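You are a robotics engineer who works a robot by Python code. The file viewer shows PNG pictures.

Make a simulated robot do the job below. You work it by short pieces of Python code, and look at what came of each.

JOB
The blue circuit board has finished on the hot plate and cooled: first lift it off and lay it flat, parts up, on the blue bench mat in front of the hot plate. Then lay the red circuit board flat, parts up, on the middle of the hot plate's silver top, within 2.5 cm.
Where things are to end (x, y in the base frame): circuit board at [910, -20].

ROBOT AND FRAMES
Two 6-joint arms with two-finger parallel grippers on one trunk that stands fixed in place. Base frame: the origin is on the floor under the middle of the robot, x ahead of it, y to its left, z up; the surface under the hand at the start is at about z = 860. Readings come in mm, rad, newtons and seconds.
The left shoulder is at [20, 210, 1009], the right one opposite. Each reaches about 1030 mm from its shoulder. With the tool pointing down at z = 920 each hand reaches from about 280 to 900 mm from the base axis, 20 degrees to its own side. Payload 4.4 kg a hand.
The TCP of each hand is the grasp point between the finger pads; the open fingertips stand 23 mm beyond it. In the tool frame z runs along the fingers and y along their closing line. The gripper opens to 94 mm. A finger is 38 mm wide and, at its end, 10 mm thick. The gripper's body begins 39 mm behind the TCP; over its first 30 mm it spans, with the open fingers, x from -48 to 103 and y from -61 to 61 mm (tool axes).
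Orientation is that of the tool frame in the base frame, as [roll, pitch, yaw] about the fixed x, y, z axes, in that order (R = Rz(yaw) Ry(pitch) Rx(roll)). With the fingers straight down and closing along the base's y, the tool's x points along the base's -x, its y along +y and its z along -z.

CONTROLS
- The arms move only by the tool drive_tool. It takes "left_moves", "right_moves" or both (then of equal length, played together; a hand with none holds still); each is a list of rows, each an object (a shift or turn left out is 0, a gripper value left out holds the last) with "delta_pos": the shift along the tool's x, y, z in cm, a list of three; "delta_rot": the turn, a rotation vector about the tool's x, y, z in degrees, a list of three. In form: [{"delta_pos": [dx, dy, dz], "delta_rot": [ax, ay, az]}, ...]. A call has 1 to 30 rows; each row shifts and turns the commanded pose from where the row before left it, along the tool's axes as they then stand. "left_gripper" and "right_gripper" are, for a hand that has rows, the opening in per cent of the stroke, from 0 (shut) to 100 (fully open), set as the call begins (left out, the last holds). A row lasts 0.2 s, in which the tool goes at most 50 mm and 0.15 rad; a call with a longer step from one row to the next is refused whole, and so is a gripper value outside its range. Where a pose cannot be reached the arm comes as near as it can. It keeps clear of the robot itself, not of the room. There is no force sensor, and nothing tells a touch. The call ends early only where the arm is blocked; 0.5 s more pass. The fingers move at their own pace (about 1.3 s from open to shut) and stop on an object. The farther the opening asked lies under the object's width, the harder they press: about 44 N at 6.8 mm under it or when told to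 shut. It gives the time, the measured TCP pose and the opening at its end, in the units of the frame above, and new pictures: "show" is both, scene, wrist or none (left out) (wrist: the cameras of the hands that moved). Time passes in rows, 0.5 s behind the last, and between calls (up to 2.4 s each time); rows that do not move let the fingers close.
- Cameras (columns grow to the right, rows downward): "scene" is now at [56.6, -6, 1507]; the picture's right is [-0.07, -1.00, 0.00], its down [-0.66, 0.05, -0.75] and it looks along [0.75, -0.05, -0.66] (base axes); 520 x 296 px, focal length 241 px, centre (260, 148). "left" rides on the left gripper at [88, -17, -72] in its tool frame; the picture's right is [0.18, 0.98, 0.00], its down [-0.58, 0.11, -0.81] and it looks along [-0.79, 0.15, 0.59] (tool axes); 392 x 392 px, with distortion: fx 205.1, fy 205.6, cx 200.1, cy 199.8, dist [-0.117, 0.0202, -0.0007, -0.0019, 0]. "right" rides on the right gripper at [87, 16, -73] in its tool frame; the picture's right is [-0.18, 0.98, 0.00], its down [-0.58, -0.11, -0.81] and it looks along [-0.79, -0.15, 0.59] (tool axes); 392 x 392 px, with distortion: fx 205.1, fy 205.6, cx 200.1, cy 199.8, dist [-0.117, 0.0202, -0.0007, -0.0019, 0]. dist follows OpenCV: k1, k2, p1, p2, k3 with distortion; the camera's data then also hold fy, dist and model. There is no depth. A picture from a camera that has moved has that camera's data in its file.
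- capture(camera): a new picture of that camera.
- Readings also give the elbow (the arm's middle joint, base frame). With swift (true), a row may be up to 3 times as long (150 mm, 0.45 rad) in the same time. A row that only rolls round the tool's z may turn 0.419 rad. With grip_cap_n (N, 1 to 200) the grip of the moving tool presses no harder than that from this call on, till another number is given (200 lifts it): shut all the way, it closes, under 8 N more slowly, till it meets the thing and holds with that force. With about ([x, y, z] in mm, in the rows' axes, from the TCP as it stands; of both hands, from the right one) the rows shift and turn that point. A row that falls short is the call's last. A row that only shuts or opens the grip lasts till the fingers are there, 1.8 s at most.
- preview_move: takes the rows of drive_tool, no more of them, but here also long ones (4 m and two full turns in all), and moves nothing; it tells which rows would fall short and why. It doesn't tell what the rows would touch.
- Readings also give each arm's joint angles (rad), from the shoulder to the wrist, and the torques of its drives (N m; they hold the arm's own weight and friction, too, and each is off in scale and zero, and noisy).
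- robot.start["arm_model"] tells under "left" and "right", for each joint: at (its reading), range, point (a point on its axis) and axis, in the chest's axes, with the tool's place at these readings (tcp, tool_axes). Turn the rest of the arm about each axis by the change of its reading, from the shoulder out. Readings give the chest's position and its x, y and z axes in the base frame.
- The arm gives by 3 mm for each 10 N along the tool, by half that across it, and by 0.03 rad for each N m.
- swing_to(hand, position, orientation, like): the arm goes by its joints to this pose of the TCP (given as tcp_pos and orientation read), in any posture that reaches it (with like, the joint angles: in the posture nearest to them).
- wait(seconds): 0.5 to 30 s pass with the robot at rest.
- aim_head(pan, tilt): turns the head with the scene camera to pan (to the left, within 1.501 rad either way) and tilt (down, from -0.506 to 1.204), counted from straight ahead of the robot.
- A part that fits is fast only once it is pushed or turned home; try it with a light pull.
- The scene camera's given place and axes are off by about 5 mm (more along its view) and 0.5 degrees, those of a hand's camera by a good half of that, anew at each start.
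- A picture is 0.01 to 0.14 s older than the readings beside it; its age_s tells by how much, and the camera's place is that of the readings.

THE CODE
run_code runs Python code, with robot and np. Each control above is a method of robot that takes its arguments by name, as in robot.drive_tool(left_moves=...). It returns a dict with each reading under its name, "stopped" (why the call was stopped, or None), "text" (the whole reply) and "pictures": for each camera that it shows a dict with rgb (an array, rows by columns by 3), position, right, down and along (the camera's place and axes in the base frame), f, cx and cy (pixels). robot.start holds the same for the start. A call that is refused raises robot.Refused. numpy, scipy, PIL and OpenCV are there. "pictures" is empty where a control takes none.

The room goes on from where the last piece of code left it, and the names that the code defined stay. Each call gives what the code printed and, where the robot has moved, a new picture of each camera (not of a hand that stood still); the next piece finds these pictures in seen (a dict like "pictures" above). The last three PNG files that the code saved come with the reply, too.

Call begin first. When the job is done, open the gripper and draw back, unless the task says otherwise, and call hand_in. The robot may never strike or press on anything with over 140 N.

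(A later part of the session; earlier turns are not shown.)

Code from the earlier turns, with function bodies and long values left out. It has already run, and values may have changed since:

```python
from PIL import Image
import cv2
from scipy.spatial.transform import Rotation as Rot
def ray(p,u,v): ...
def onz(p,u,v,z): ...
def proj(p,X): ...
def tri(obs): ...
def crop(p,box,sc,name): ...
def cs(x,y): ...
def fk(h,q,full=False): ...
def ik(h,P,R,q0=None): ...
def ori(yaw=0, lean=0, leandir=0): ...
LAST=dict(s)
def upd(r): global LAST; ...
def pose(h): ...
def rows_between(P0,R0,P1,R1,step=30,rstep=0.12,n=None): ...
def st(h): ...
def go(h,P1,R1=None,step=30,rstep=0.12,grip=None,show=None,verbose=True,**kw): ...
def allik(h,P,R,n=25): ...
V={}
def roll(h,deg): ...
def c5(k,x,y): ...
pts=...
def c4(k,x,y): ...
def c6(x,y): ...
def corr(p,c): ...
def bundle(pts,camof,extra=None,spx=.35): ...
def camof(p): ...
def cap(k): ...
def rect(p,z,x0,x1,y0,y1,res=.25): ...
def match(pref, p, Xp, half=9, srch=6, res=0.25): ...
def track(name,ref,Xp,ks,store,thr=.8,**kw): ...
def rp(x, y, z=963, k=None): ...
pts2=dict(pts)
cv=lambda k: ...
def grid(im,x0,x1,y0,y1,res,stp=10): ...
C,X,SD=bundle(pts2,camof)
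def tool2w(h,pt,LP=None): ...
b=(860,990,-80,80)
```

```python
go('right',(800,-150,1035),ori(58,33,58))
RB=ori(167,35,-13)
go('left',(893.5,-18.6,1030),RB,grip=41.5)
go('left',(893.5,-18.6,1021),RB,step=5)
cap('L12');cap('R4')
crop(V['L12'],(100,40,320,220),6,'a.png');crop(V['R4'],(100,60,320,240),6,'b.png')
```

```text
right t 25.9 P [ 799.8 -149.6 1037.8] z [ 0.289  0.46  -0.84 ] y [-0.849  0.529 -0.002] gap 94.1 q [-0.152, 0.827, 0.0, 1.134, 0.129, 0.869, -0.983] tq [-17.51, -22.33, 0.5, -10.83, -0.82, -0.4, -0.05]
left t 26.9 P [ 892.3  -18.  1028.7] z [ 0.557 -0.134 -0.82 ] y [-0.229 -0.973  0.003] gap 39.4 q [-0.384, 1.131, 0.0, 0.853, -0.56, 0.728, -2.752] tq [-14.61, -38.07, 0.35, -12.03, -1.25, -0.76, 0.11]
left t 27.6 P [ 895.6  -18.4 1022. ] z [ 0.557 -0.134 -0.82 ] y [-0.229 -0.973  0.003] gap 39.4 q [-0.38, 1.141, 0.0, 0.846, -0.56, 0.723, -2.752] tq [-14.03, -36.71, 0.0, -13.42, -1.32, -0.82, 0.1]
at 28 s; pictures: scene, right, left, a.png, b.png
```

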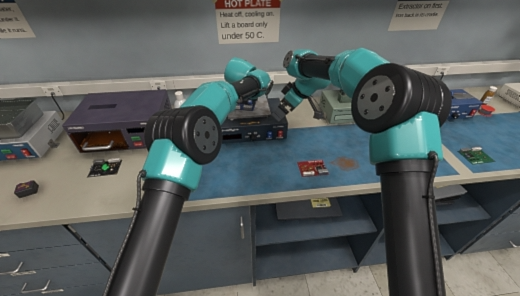

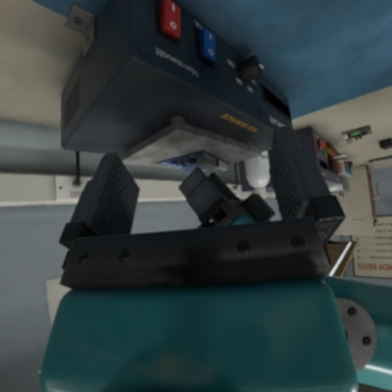

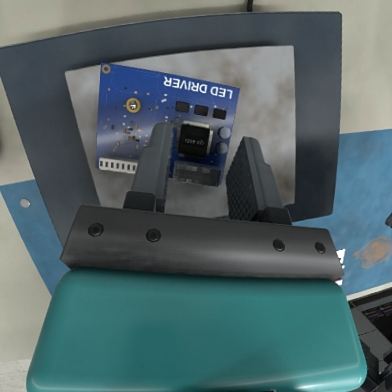

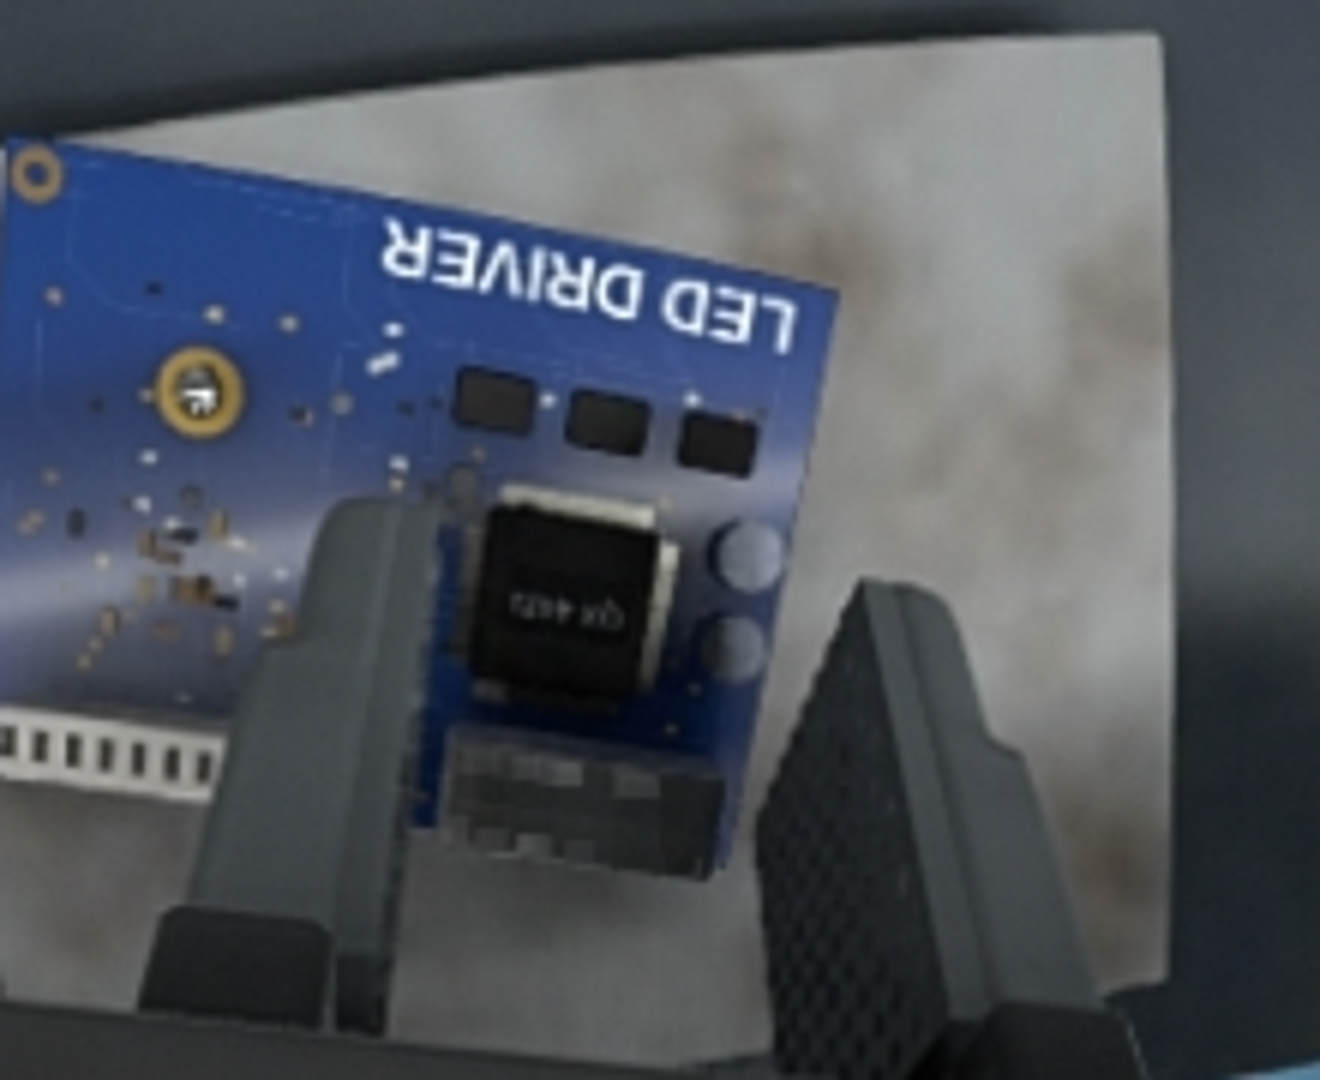

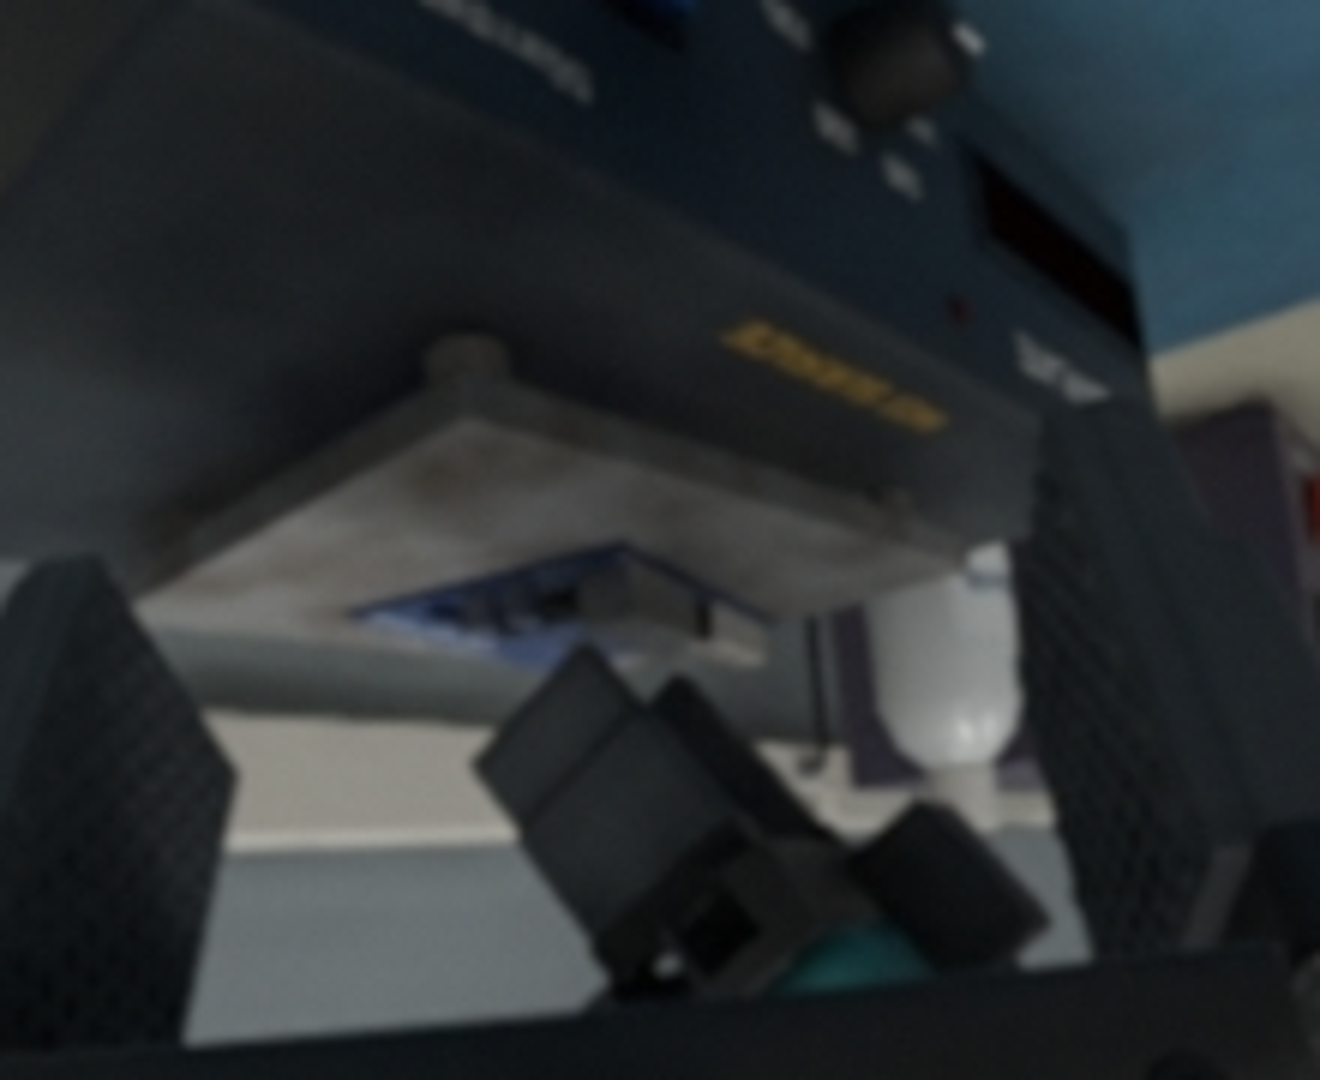

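```python
p=cv('L12');P,R=pose('left')
u6=lambda x,y:(100+x/6-.5,40+y/6-.5)
a_=np.array([np.cos(np.radians(-13)),np.sin(np.radians(-13)),0]);l_=np.array([-a_[1],a_[0],0])
def rel(Xw): d=Xw-P;return np.array([d@a_,d@l_,Xw[2]])
for n,(x,y),z in (('sil_fl',(450,727),985.7),('sil_fr',(722,762),985.7),('sil_nr',(710,882),985.7),('sil_nl',(440,853),985.7),('b_fr',(838,290),971.2),('b_nr',(725,866),971.2),('hole',(37,173),971.2),('p_fr',(1160,35),969.6),('p_nr',(1168,978),969.6)):
    Xw=onz(p,*u6(x,y),z);print(n,Xw,rel(Xw))
lc=tool2w('left',[[-19,19.7,23],[-19,-19.7,23]]);print([rel(c) for c in lc],(proj(p,lc)-[100,40]+.5)*6)
for x,y in ((757,825),(410,800)):print(rel(onz(p,*u6(x,y),lc[0,2])))
pr=V['R4']
print((proj(pr,np.r_[tool2w('left',[[-19,29,23],[-19,-20,23],[19,29,23]]),[X['p_nr'],X['p_fr']]])-[100,60]+.5)*6)
```

```text
sil_fl [903.667  -2.362 985.7  ] [  4.253  17.442 985.7  ]
sil_fr [896.439 -35.067 985.7  ] [  4.567 -16.051 985.7  ]
sil_nr [881.264 -32.865 985.7  ] [-10.714 -17.319 985.7  ]
sil_nl [888.428   0.554 985.7  ] [-11.252  16.855 985.7  ]
b_fr [952.031 -55.591 971.2  ] [ 63.351 -23.544 971.2  ]
b_nr [879.033 -37.711 971.2  ] [-11.798 -22.543 971.2  ]
hole [971.287  39.228 971.2  ] [ 60.783  73.177 971.2  ]
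p_fr [ 982.767 -100.143  969.6  ] [103.321 -60.039 969.6  ]
p_nr [ 853.811 -107.733  969.6  ] [-20.622 -96.444 969.6  ]
[array([ -2.48 , -19.777, 992.322]), array([ -2.316,  19.622, 992.206])] [[752.375 833.674]
 [424.025 789.3  ]]
[ -1.357 -20.138 992.322]
[ -3.744  21.084 992.322]
[[592.48  643.346]
 [687.889 674.644]
 [475.694 770.288]
 [473.188 408.401]
 [111.418 618.288]]
at 28 s; pictures: none, as the robot has not moved
```

```python
def mv(h,d,step=5,grip=None,rot=None,**kw):
    P,R=pose(h)
    return go(h,P+np.array(d,float),R if rot is None else Rot.from_rotvec(np.radians(rot)).as_matrix()@R,step=step,grip=grip,**kw)
mv('left',-1.5*a_+[0,0,-9],step=3)
mv('left',[0,0,-7.5],step=2)
cap('L13');cap('R5')
crop(V['L13'],(100,40,320,220),6,'a.png');crop(V['R5'],(100,60,320,240),6,'b.png')
```

```text
left t 28.9 P [ 894.8  -16.7 1012. ] z [ 0.557 -0.134 -0.82 ] y [-0.229 -0.973  0.003] gap 39.4 q [-0.375, 1.14, 0.0, 0.876, -0.576, 0.696, -2.735] tq [-13.35, -37.65, 0.71, -12.4, -1.32, -0.81, 0.1]
left t 30.1 P [ 895.3  -16.7 1005.8] z [ 0.557 -0.132 -0.82 ] y [-0.227 -0.974  0.003] gap 39.4 q [-0.372, 1.143, 0.0, 0.887, -0.585, 0.682, -2.726] tq [-14.24, -37.27, 0.38, -13.03, -1.2, -0.67, 0.08]
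at 30 s; pictures: scene, left, a.png, b.png
```

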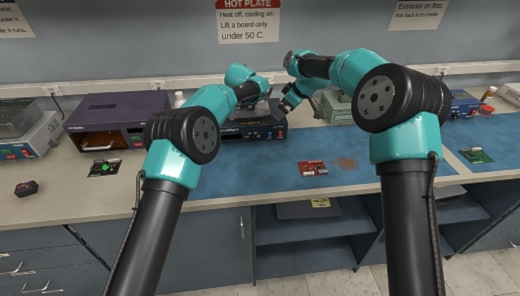

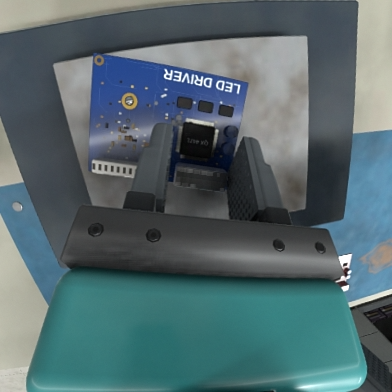

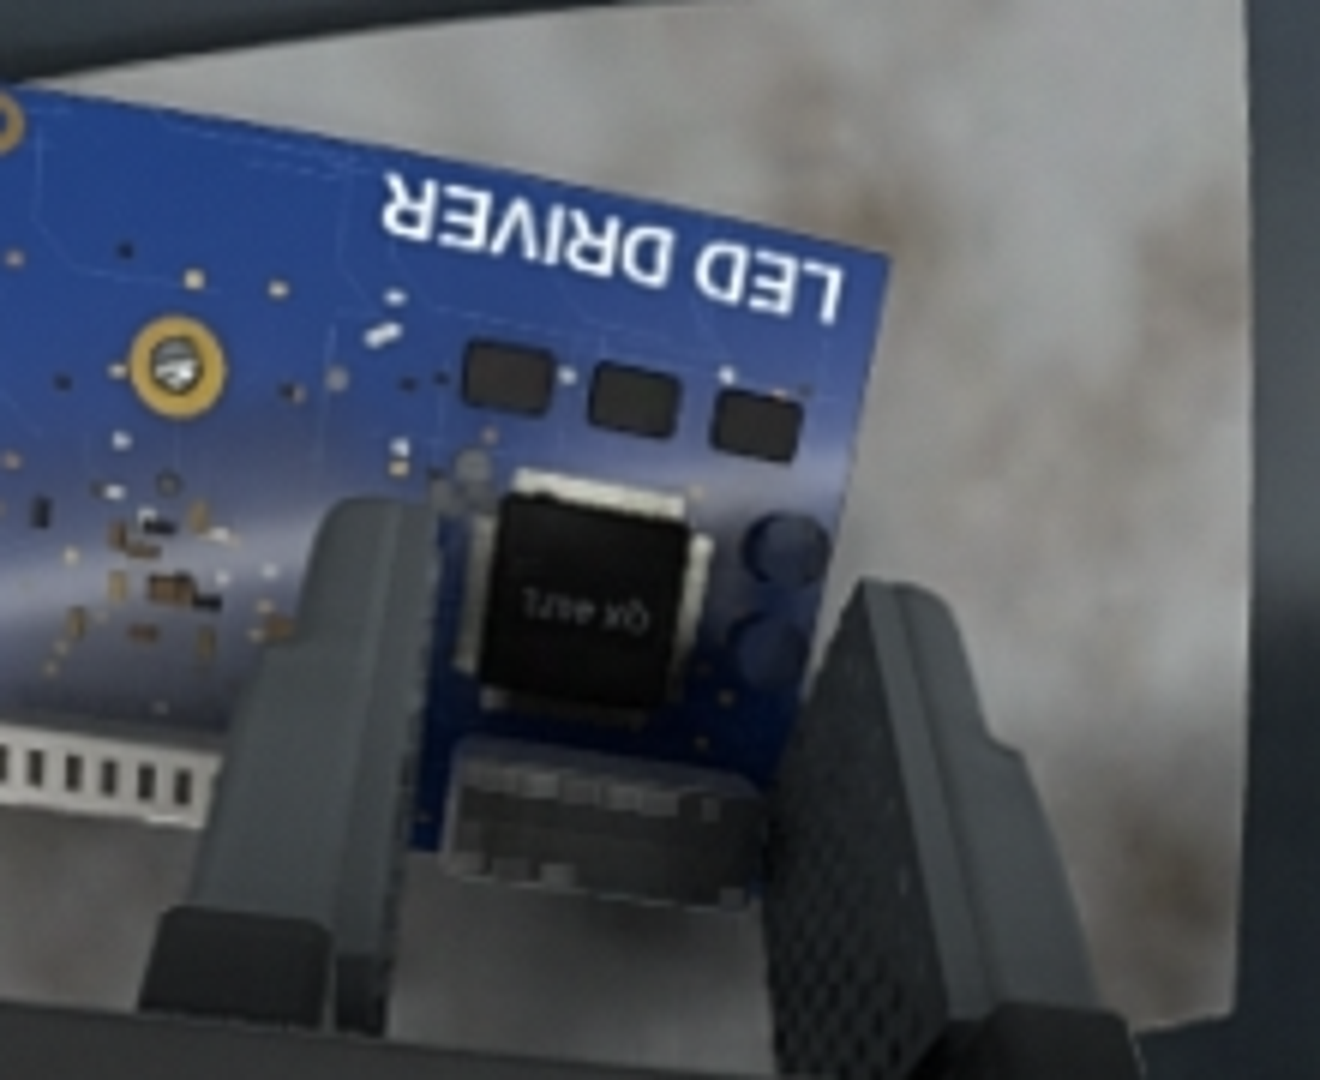

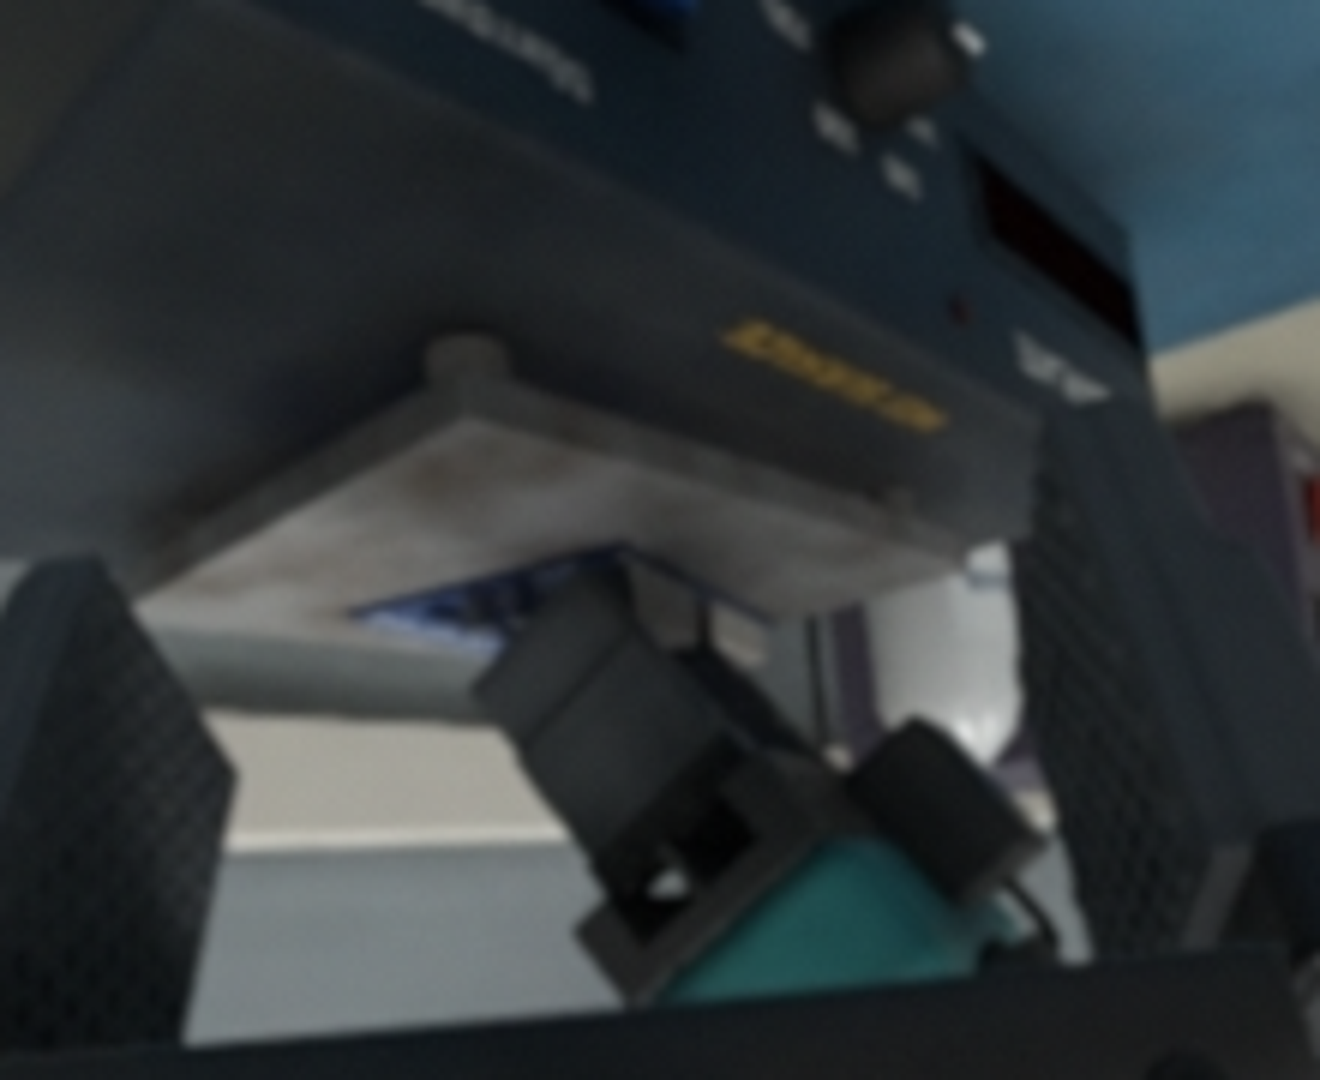

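```python
mv('left',-1.2*a_-1.0*l_+[0,0,-1.2],step=2)
def grip(h,g,capn=None,n=1):
    a={h+'_moves':[{}]*n,h+'_gripper':g}
    if capn:a['grip_cap_n']=capn
    r=upd(robot.drive_tool(**a));st(h)
grip('left',0,20,n=6)
cap('L14');cap('R6')
crop(V['L14'],(100,40,320,220),6,'a.png')
```

```text
left t 30.8 P [ 893.9  -18.4 1004.8] z [ 0.558 -0.132 -0.82 ] y [-0.228 -0.974  0.001] gap 39.4 q [-0.374, 1.141, 0.0, 0.899, -0.592, 0.675, -2.719] tq [-14.22, -38.16, 1.23, -12.4, -1.35, -0.85, 0.05]
left t 32.5 P [ 893.8  -18.4 1004.9] z [ 0.558 -0.127 -0.82 ] y [-0.22  -0.975  0.001] gap 34.1 q [-0.374, 1.141, 0.0, 0.901, -0.6, 0.675, -2.704] tq [-14.62, -37.47, 0.45, -12.52, -1.23, -0.77, 0.09]
at 33 s; pictures: scene, left, a.png
```

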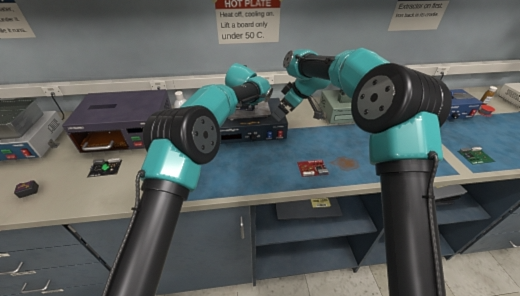

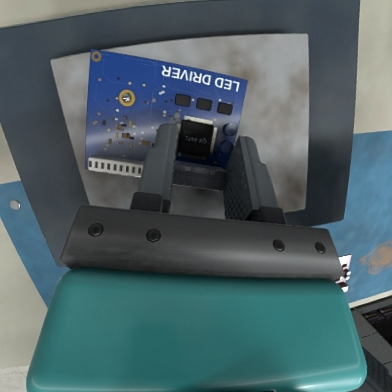

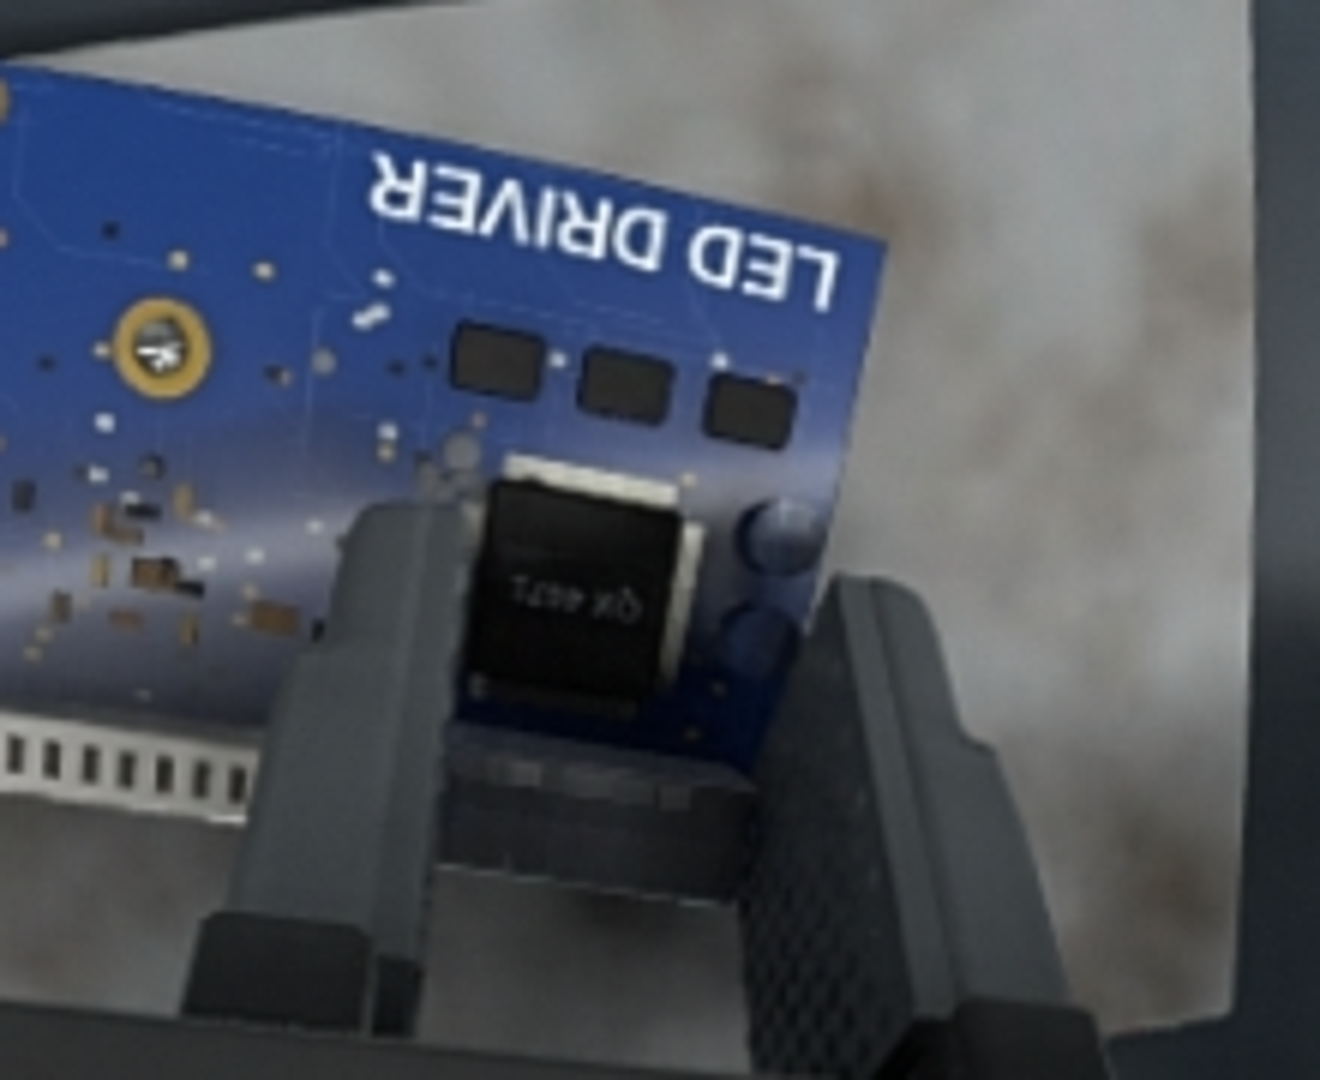

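```python
PG,RG=pose('left')
mv('left',[0,0,12],step=3)
cap('L15');cap('R7')
crop(V['L15'],(100,40,320,220),6,'a.png');crop(V['R7'],(100,60,320,240),6,'b.png')
```

```text
left t 33.6 P [ 891.9  -19.3 1016.5] z [ 0.557 -0.129 -0.82 ] y [-0.221 -0.975  0.003] gap 34.1 q [-0.38, 1.133, 0.0, 0.885, -0.586, 0.7, -2.717] tq [-13.76, -37.22, 0.18, -13.3, -1.29, -0.72, 0.04]
at 34 s; pictures: scene, left, a.png, b.png
```

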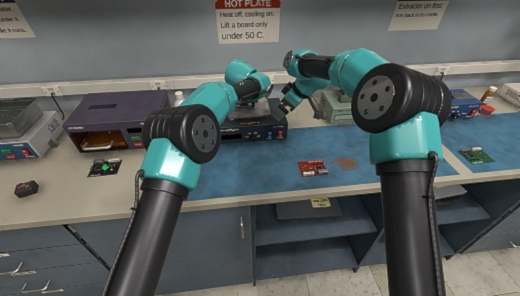

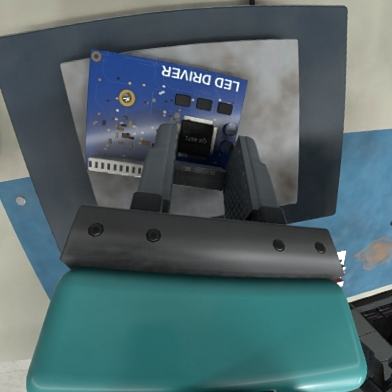

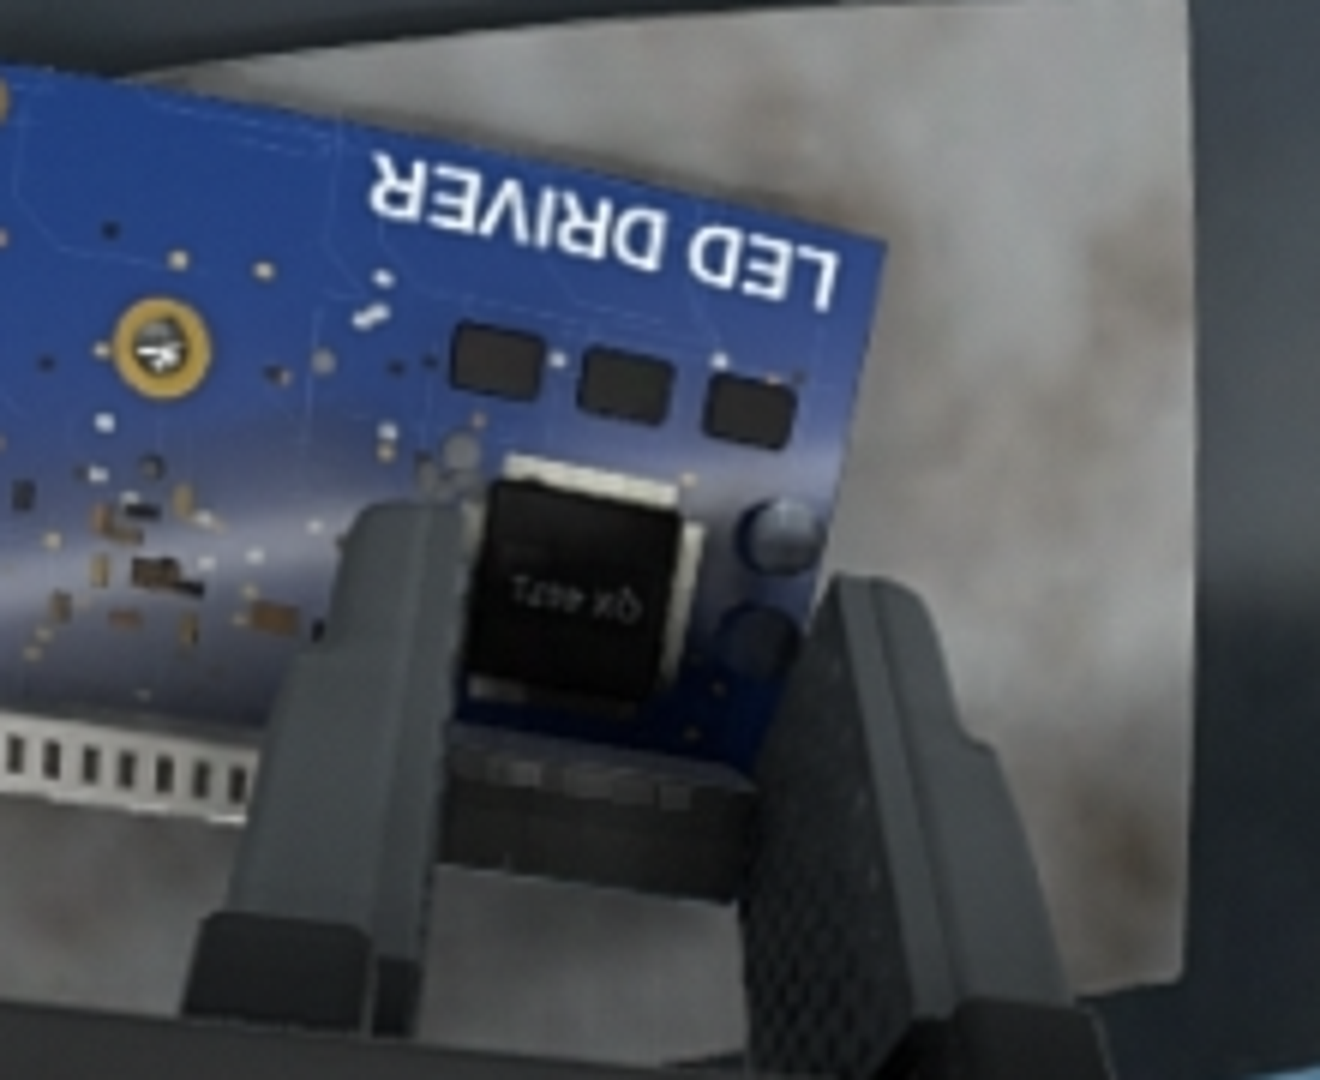

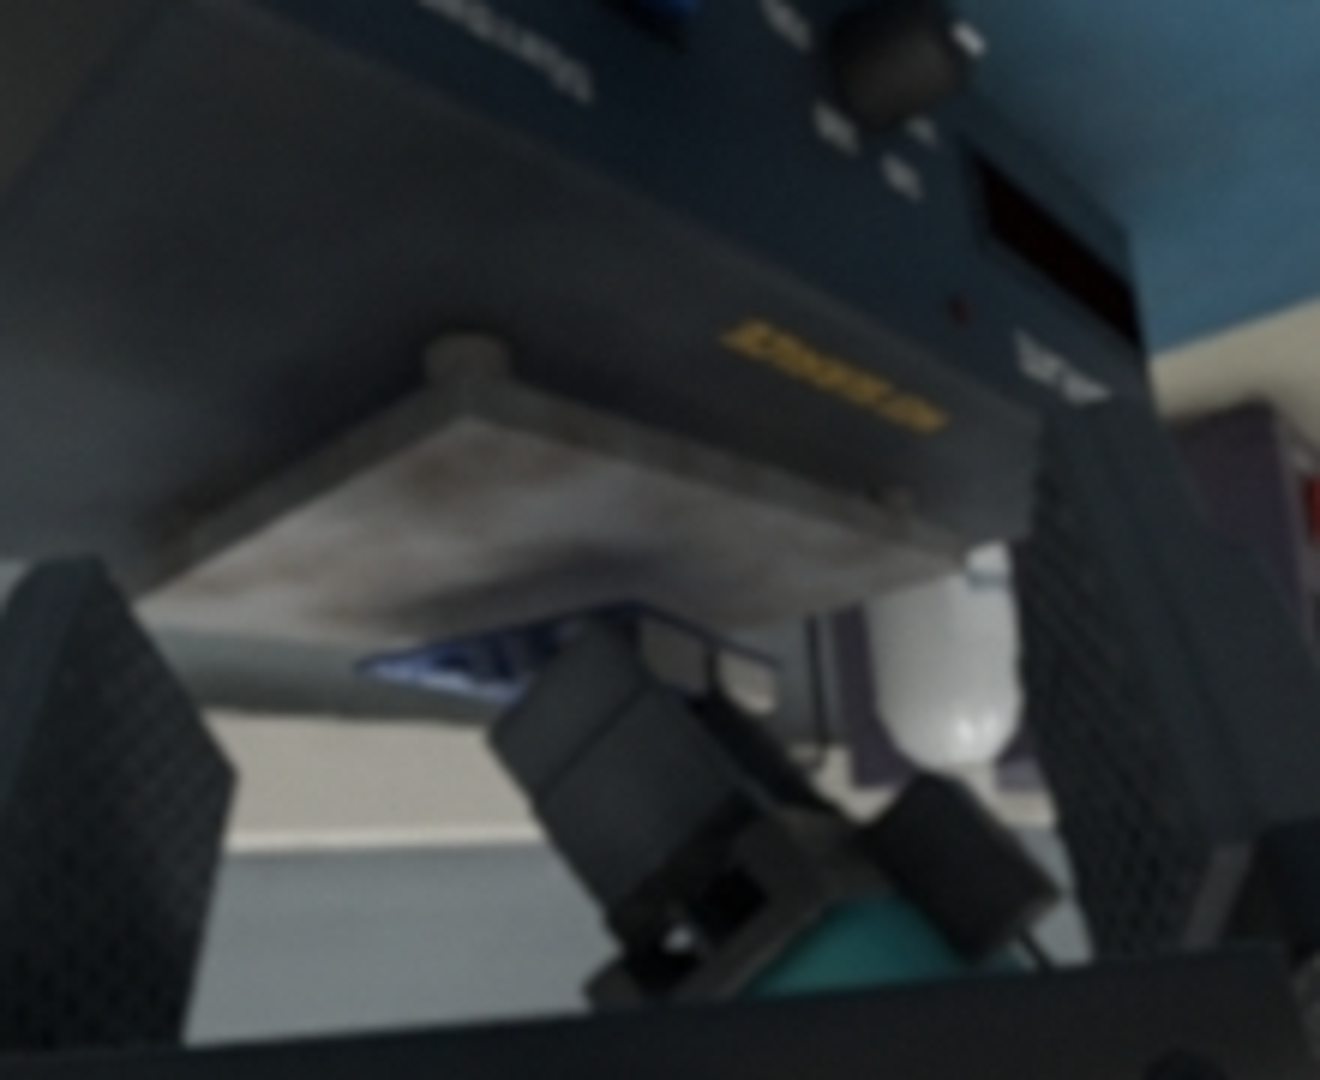

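```python
go('right',(720,-280,1080),ori(45,10,45))
mv('left',[0,0,30],step=10)
def path(h,way,n=8):
    q=np.array(LAST[h+'_joint angles']);Pa,Ra=pose(h)
    for Pb,Rb in way:
        Pb=np.array(Pb,float);rv=Rot.from_matrix(Ra.T@Rb).as_rotvec()
        for t in np.linspace(0,1,n+1)[1:]:
            q,e=ik(h,Pa+t*(Pb-Pa),Ra@Rot.from_rotvec(rv*t).as_matrix(),q)
            if t in(.25,.5,.75,1):print(Pa+t*(Pb-Pa),q,round(e,1))
        Pa,Ra=Pb,Rb
def yawed(R,d):return Rot.from_euler('z',d,degrees=True).as_matrix()@R
path('left',[((660,-35,1046),yawed(RG,16)),((660,-35,896),yawed(RG,16))])
```

```text
right t 35.3 P [ 718.8 -281.  1078. ] z [ 0.126  0.123 -0.984] y [-0.708  0.707 -0.003] gap 94.1 q [-0.094, 0.634, 0.0, 1.346, -0.267, 1.068, -0.595] tq [-15.16, -19.77, -0.09, -11.0, -1.58, -0.11, -0.06]
left t 36.4 P [ 892.3  -19.2 1048.5] z [ 0.557 -0.129 -0.82 ] y [-0.221 -0.975  0.003] gap 34.1 q [-0.394, 1.124, 0.0, 0.82, -0.548, 0.77, -2.759] tq [-13.94, -37.97, 0.84, -12.74, -1.41, -0.84, 0.12]
[ 834.225  -23.15  1047.875] [-0.424  0.954  0.     1.228 -0.791  0.618 -2.398] 0.0
[ 776.15  -27.1  1047.25] [-0.452  0.838  0.     1.509 -1.034  0.566 -2.045] 0.0
[ 718.075  -31.05  1046.625] [-0.486  0.748  0.     1.725 -1.227  0.571 -1.737] 0.0
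[ 660.  -35. 1046.] [-0.531  0.674  0.     1.901 -1.35   0.608 -1.489] 0.0
[ 660.   -35.  1008.5] [-0.496  0.715  0.     1.939 -1.492  0.579 -1.353] 0.0
[660. -35. 971.] [-0.46   0.762  0.     1.965 -1.638  0.563 -1.218] 0.0
[660.  -35.  933.5] [-0.424  0.813  0.     1.98  -1.78   0.559 -1.09 ] 0.0
[660. -35. 896.] [-0.39   0.87   0.     1.984 -1.91   0.565 -0.976] 0.0
at 36 s; pictures: scene, right, left
```

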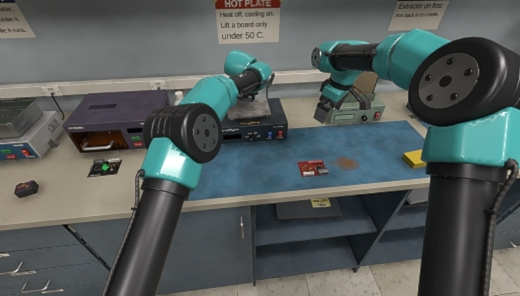

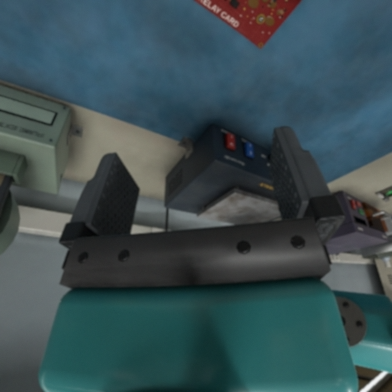

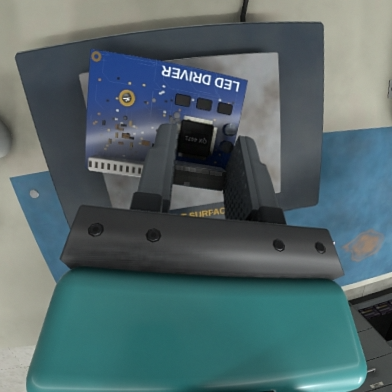

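```python
RP=yawed(RG,16)
go('left',(660,-30,1046),RP,step=20);cap('L16')
go('left',(660,-30,980),RP,step=15);cap('L17')
go('left',(660,-30,930),RP,step=12);cap('L18')
go('right',(660,-250,1020),ori(90,5,90));cap('R8')
go('right',(670,-200,940),ori(90,25,90));cap('R9')
crop(V['R9'],(100,60,320,240),6,'b.png')
```

```text
left t 39.3 P [ 659.3  -29.2 1043.9] z [ 0.576  0.032 -0.817] y [ 0.051 -0.999 -0.003] gap 34.1 q [-0.518, 0.667, 0.0, 1.92, -1.386, 0.599, -1.47] tq [-10.0, -24.99, 0.9, -10.68, -0.77, 0.08, 0.14]
left t 40.6 P [659.9 -30.1 981.3] z [ 0.57   0.03  -0.821] y [ 0.055 -0.998  0.001] gap 34.1 q [-0.461, 0.745, 0.0, 1.967, -1.611, 0.562, -1.25] tq [-10.18, -27.27, 0.88, -9.66, -0.67, 0.16, -0.03]
left t 42.0 P [659.9 -30.1 928.5] z [ 0.569  0.033 -0.821] y [ 0.056 -0.998 -0.   ] gap 34.1 q [-0.41, 0.817, 0.0, 1.986, -1.806, 0.557, -1.075] tq [-10.31, -28.61, 0.77, -9.42, -0.63, 0.15, 0.07]
right t 43.9 P [ 661.5 -250.  1018.7] z [ 0.     0.089 -0.996] y [-1.    -0.004 -0.001] gap 94.1 q [-0.124, 0.607, 0.0, 1.588, -0.309, 1.0, -1.278] tq [-14.29, -18.15, 0.22, -10.35, -1.34, 0.03, 0.06]
right t 45.2 P [ 670.5 -197.8  941.3] z [ 0.004  0.423 -0.906] y [-1.     0.001 -0.004] gap 94.1 q [-0.065, 0.726, 0.0, 1.545, 0.113, 0.862, -1.581] tq [-15.84, -19.71, 0.35, -9.86, -0.64, 0.04, 0.0]
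at 45 s; pictures: scene, right, left, b.png
```

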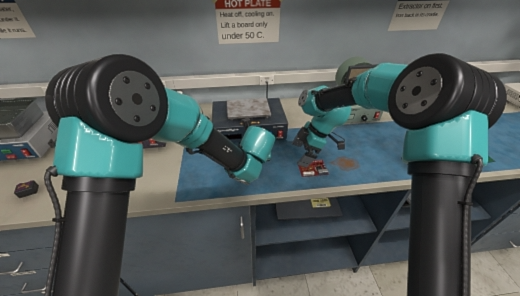

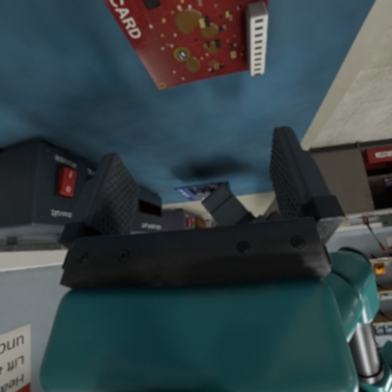

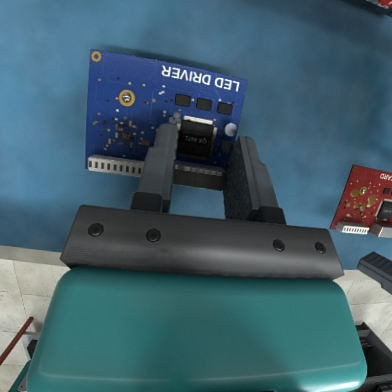

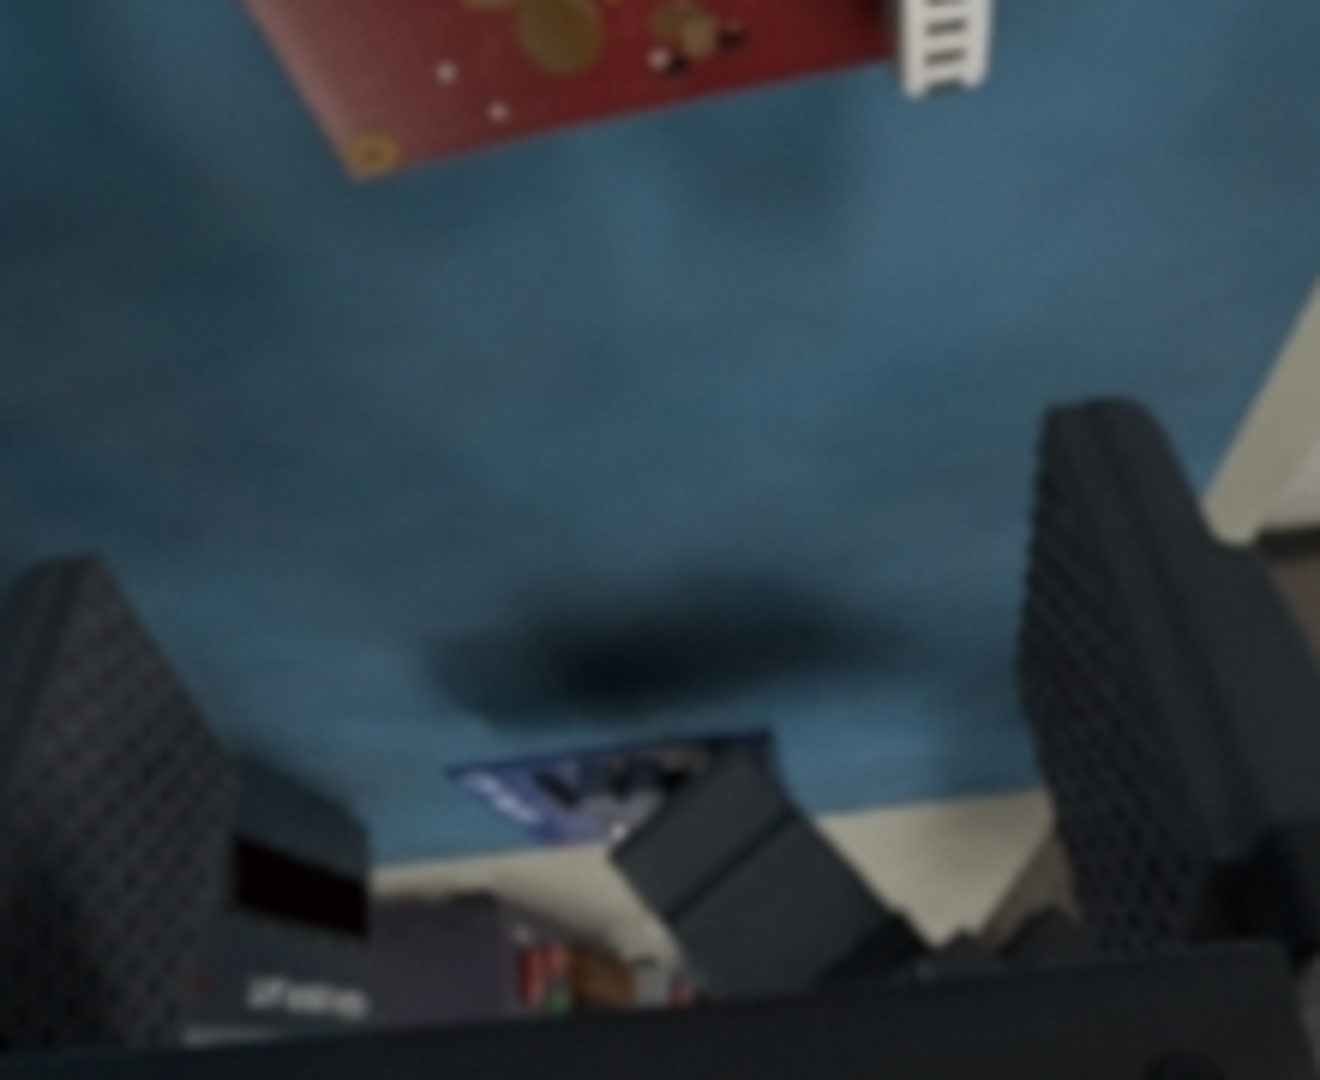

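```python
b=(600,720,-320,-180)
ks=('L1','L16','L17','L18','R0','R1','R8','R9')
ims=[rect(cv(k),861,*b,.4) for k in ks]
Image.fromarray(np.concatenate([np.concatenate(ims[:4],1),np.concatenate(ims[4:],1)],0)).save('a.png')
```

```text
at 45 s; pictures: a.png
```

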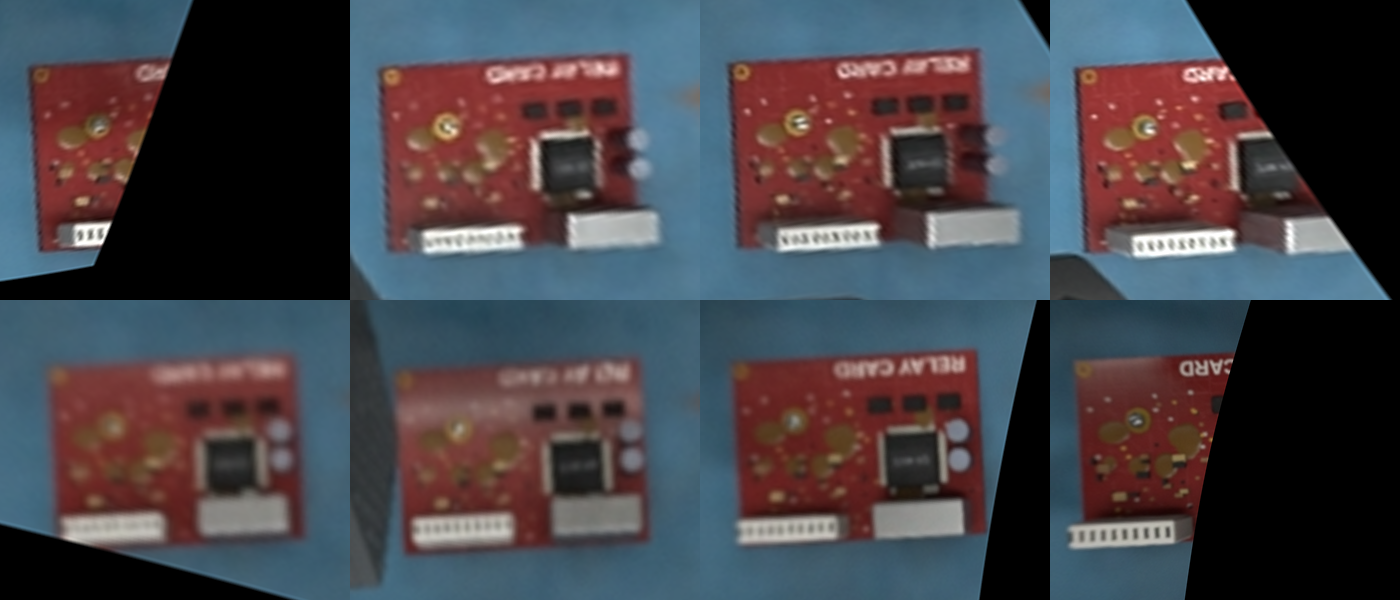

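```python
def rp2(x,y,z=861,k='R8'):
    Xp=np.array([720-y*.4,-180-x*.4,861.]);p=cv(k)
    return onz(p,*proj(p,Xp)[0],z)
ok=('L1','L16','L17','L18','R0','R1','R9')
for n,(x,y,z) in dict(r_hole=(41,72,861),r_card=(160,68,861),r_rel=(240,64,861),r_scr=(94,121,862),r_ic=(215,103,863),r_blob=(128,145,861),r_sm=(80,185,861)).items():
    track(n,'R8',rp2(x,y,z),ok,pts2,thr=.8,half=8,srch=7)
pts2['p_nr']=pts2['p_nr'][:2]+[(V['R4'],*(np.array([468,415])/6+[99.5,59.5]))]
C,X,SD=bundle(pts2,camof,spx=.45)
for k in X:
    if k[:2] in('r_','p_','b_'):print(k,X[k],SD[k])
P,R=pose('right')
for cc in (np.zeros(6),C['right']):
    print(proj(corr(V['R9'],cc),tool2w('right',[[19,-47,23],[19,47,23],[-19,-47,23],[-19,47,23]])))
print(np.array([[93,555],[1046,408],[240,772],[1018,672]])/6+[99.5,59.5])
```

```text
r_hole [('L1', 0.94), ('L16', 0.93), ('L17', 0.91), ('L18', 0.9), ('R0', 0.99), ('R1', 0.81), ('R9', 0.77)]
r_card [('L1', 0.79), ('L16', 0.96), ('L17', 0.96), ('L18', 0.88), ('R0', 0), ('R1', 0.87), ('R9', 0.94)]
r_rel [('L1', 0), ('L16', 0.96), ('L17', 0.97), ('L18', 0), ('R0', 0), ('R1', 0.88), ('R9', 0)]
r_scr [('L1', 0.76), ('L16', 0.82), ('L17', 0.85), ('L18', 0.83), ('R0', 0), ('R1', 0.68), ('R9', 0.84)]
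r_ic [('L1', 0), ('L16', 0.94), ('L17', 0.95), ('L18', 0.12), ('R0', 0), ('R1', 0.72), ('R9', 0)]
r_blob [('L1', 0), ('L16', 0.78), ('L17', 0.81), ('L18', 0.8), ('R0', 0), ('R1', 0.8), ('R9', 0.92)]
r_sm [('L1', 0.85), ('L16', 0.82), ('L17', 0.83), ('L18', 0.8), ('R0', 0), ('R1', 0.9), ('R9', 0.91)]
rms 0.5039875729208714 cam {'left': array([-1.418,  5.853, -2.199, -0.001,  0.003, -0.003]), 'right': array([ 1.731, -0.226, -5.232, -0.003,  0.003,  0.   ])} sd [0.536 0.856 0.996 0.002 0.002 0.002] [0.789 1.08  1.133 0.003 0.003 0.003]
b_nr [849.    -86.192 971.68 ] [0.712 0.459 1.156]
b_nl [870.695  11.312 971.77 ] [0.719 0.418 1.154]
b_fl [944.649  -5.907 972.072] [0.898 0.454 1.297]
b_fr [ 921.284 -103.068  973.025] [0.858 0.546 1.239]
p_nr [ 853.321 -107.443  969.875] [0.646 0.525 1.017]
p_fl [973.034  70.068 969.455] [1.127 0.743 1.538]
p_fr [ 982.217 -100.768  970.725] [1.313 0.803 1.813]
r_hole [ 689.31  -196.95   859.997] [0.53  0.565 1.187]
r_card [ 690.69  -245.733  861.017] [0.619 0.659 1.264]
r_rel [ 692.228 -278.386  861.28 ] [0.677 0.784 1.43 ]
r_scr [ 668.737 -219.315  862.411] [0.54  0.597 1.19 ]
r_ic [ 676.441 -268.346  861.651] [0.649 0.751 1.419]
r_blob [ 659.428 -233.376  862.116] [0.536 0.67  1.297]
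r_sm [ 643.123 -213.953  862.194] [0.481 0.536 1.176]
[[117.111 150.087]
 [277.553 125.183]
 [142.02  188.991]
 [271.939 172.978]]
[[116.94  151.754]
 [270.572 128.041]
 [141.016 188.99 ]
 [266.338 173.536]]
[[115.    152.   ]
 [273.833 127.5  ]
 [139.5   188.167]
 [269.167 171.5  ]]
at 45 s; pictures: none, as the robot has not moved
```

```python
go('left',(660,-30,899),RP,step=5)
cap('L19');cap('R10')
crop(V['R10'],(150,130,280,220),10,'b.png')
```

```text
left t 46.8 P [661.8 -30.3 899. ] z [ 0.569  0.033 -0.821] y [ 0.056 -0.998 -0.   ] gap 34.1 q [-0.382, 0.862, 0.0, 1.988, -1.909, 0.56, -0.984] tq [-10.51, -28.83, 0.58, -9.06, -0.46, 0.35, 0.13]
at 47 s; pictures: scene, left, b.png
```

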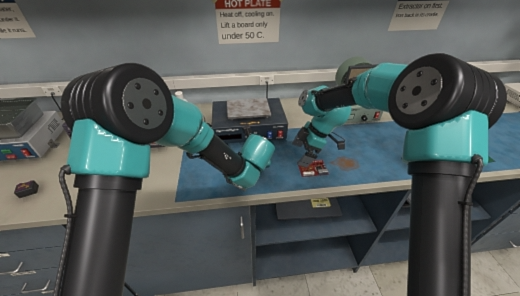

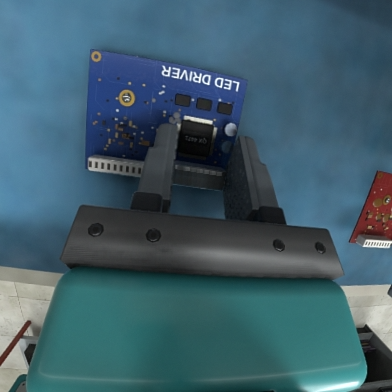

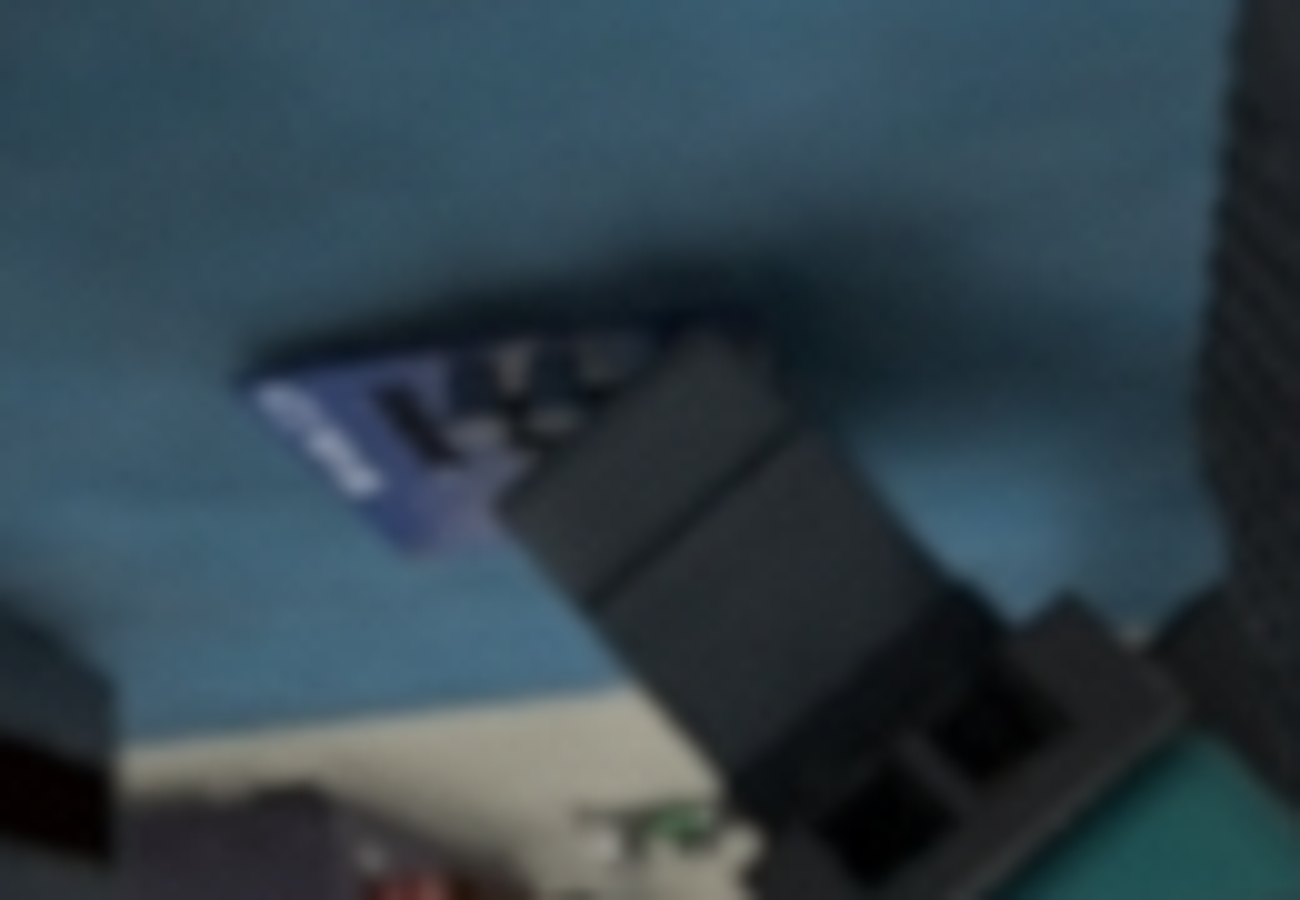

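```python
mv('left',[0,0,-4.5],step=1.2)
cap('L20');cap('R11')
crop(V['R11'],(150,130,280,220),10,'b.png')
```

```text
left t 47.9 P [661.3 -29.4 895.4] z [ 0.57   0.03  -0.821] y [ 0.055 -0.998  0.001] gap 34.1 q [-0.379, 0.867, 0.0, 1.988, -1.92, 0.562, -0.974] tq [-10.13, -28.64, 0.33, -9.13, -0.53, 0.4, -0.02]
at 48 s; pictures: scene, left, b.png
```

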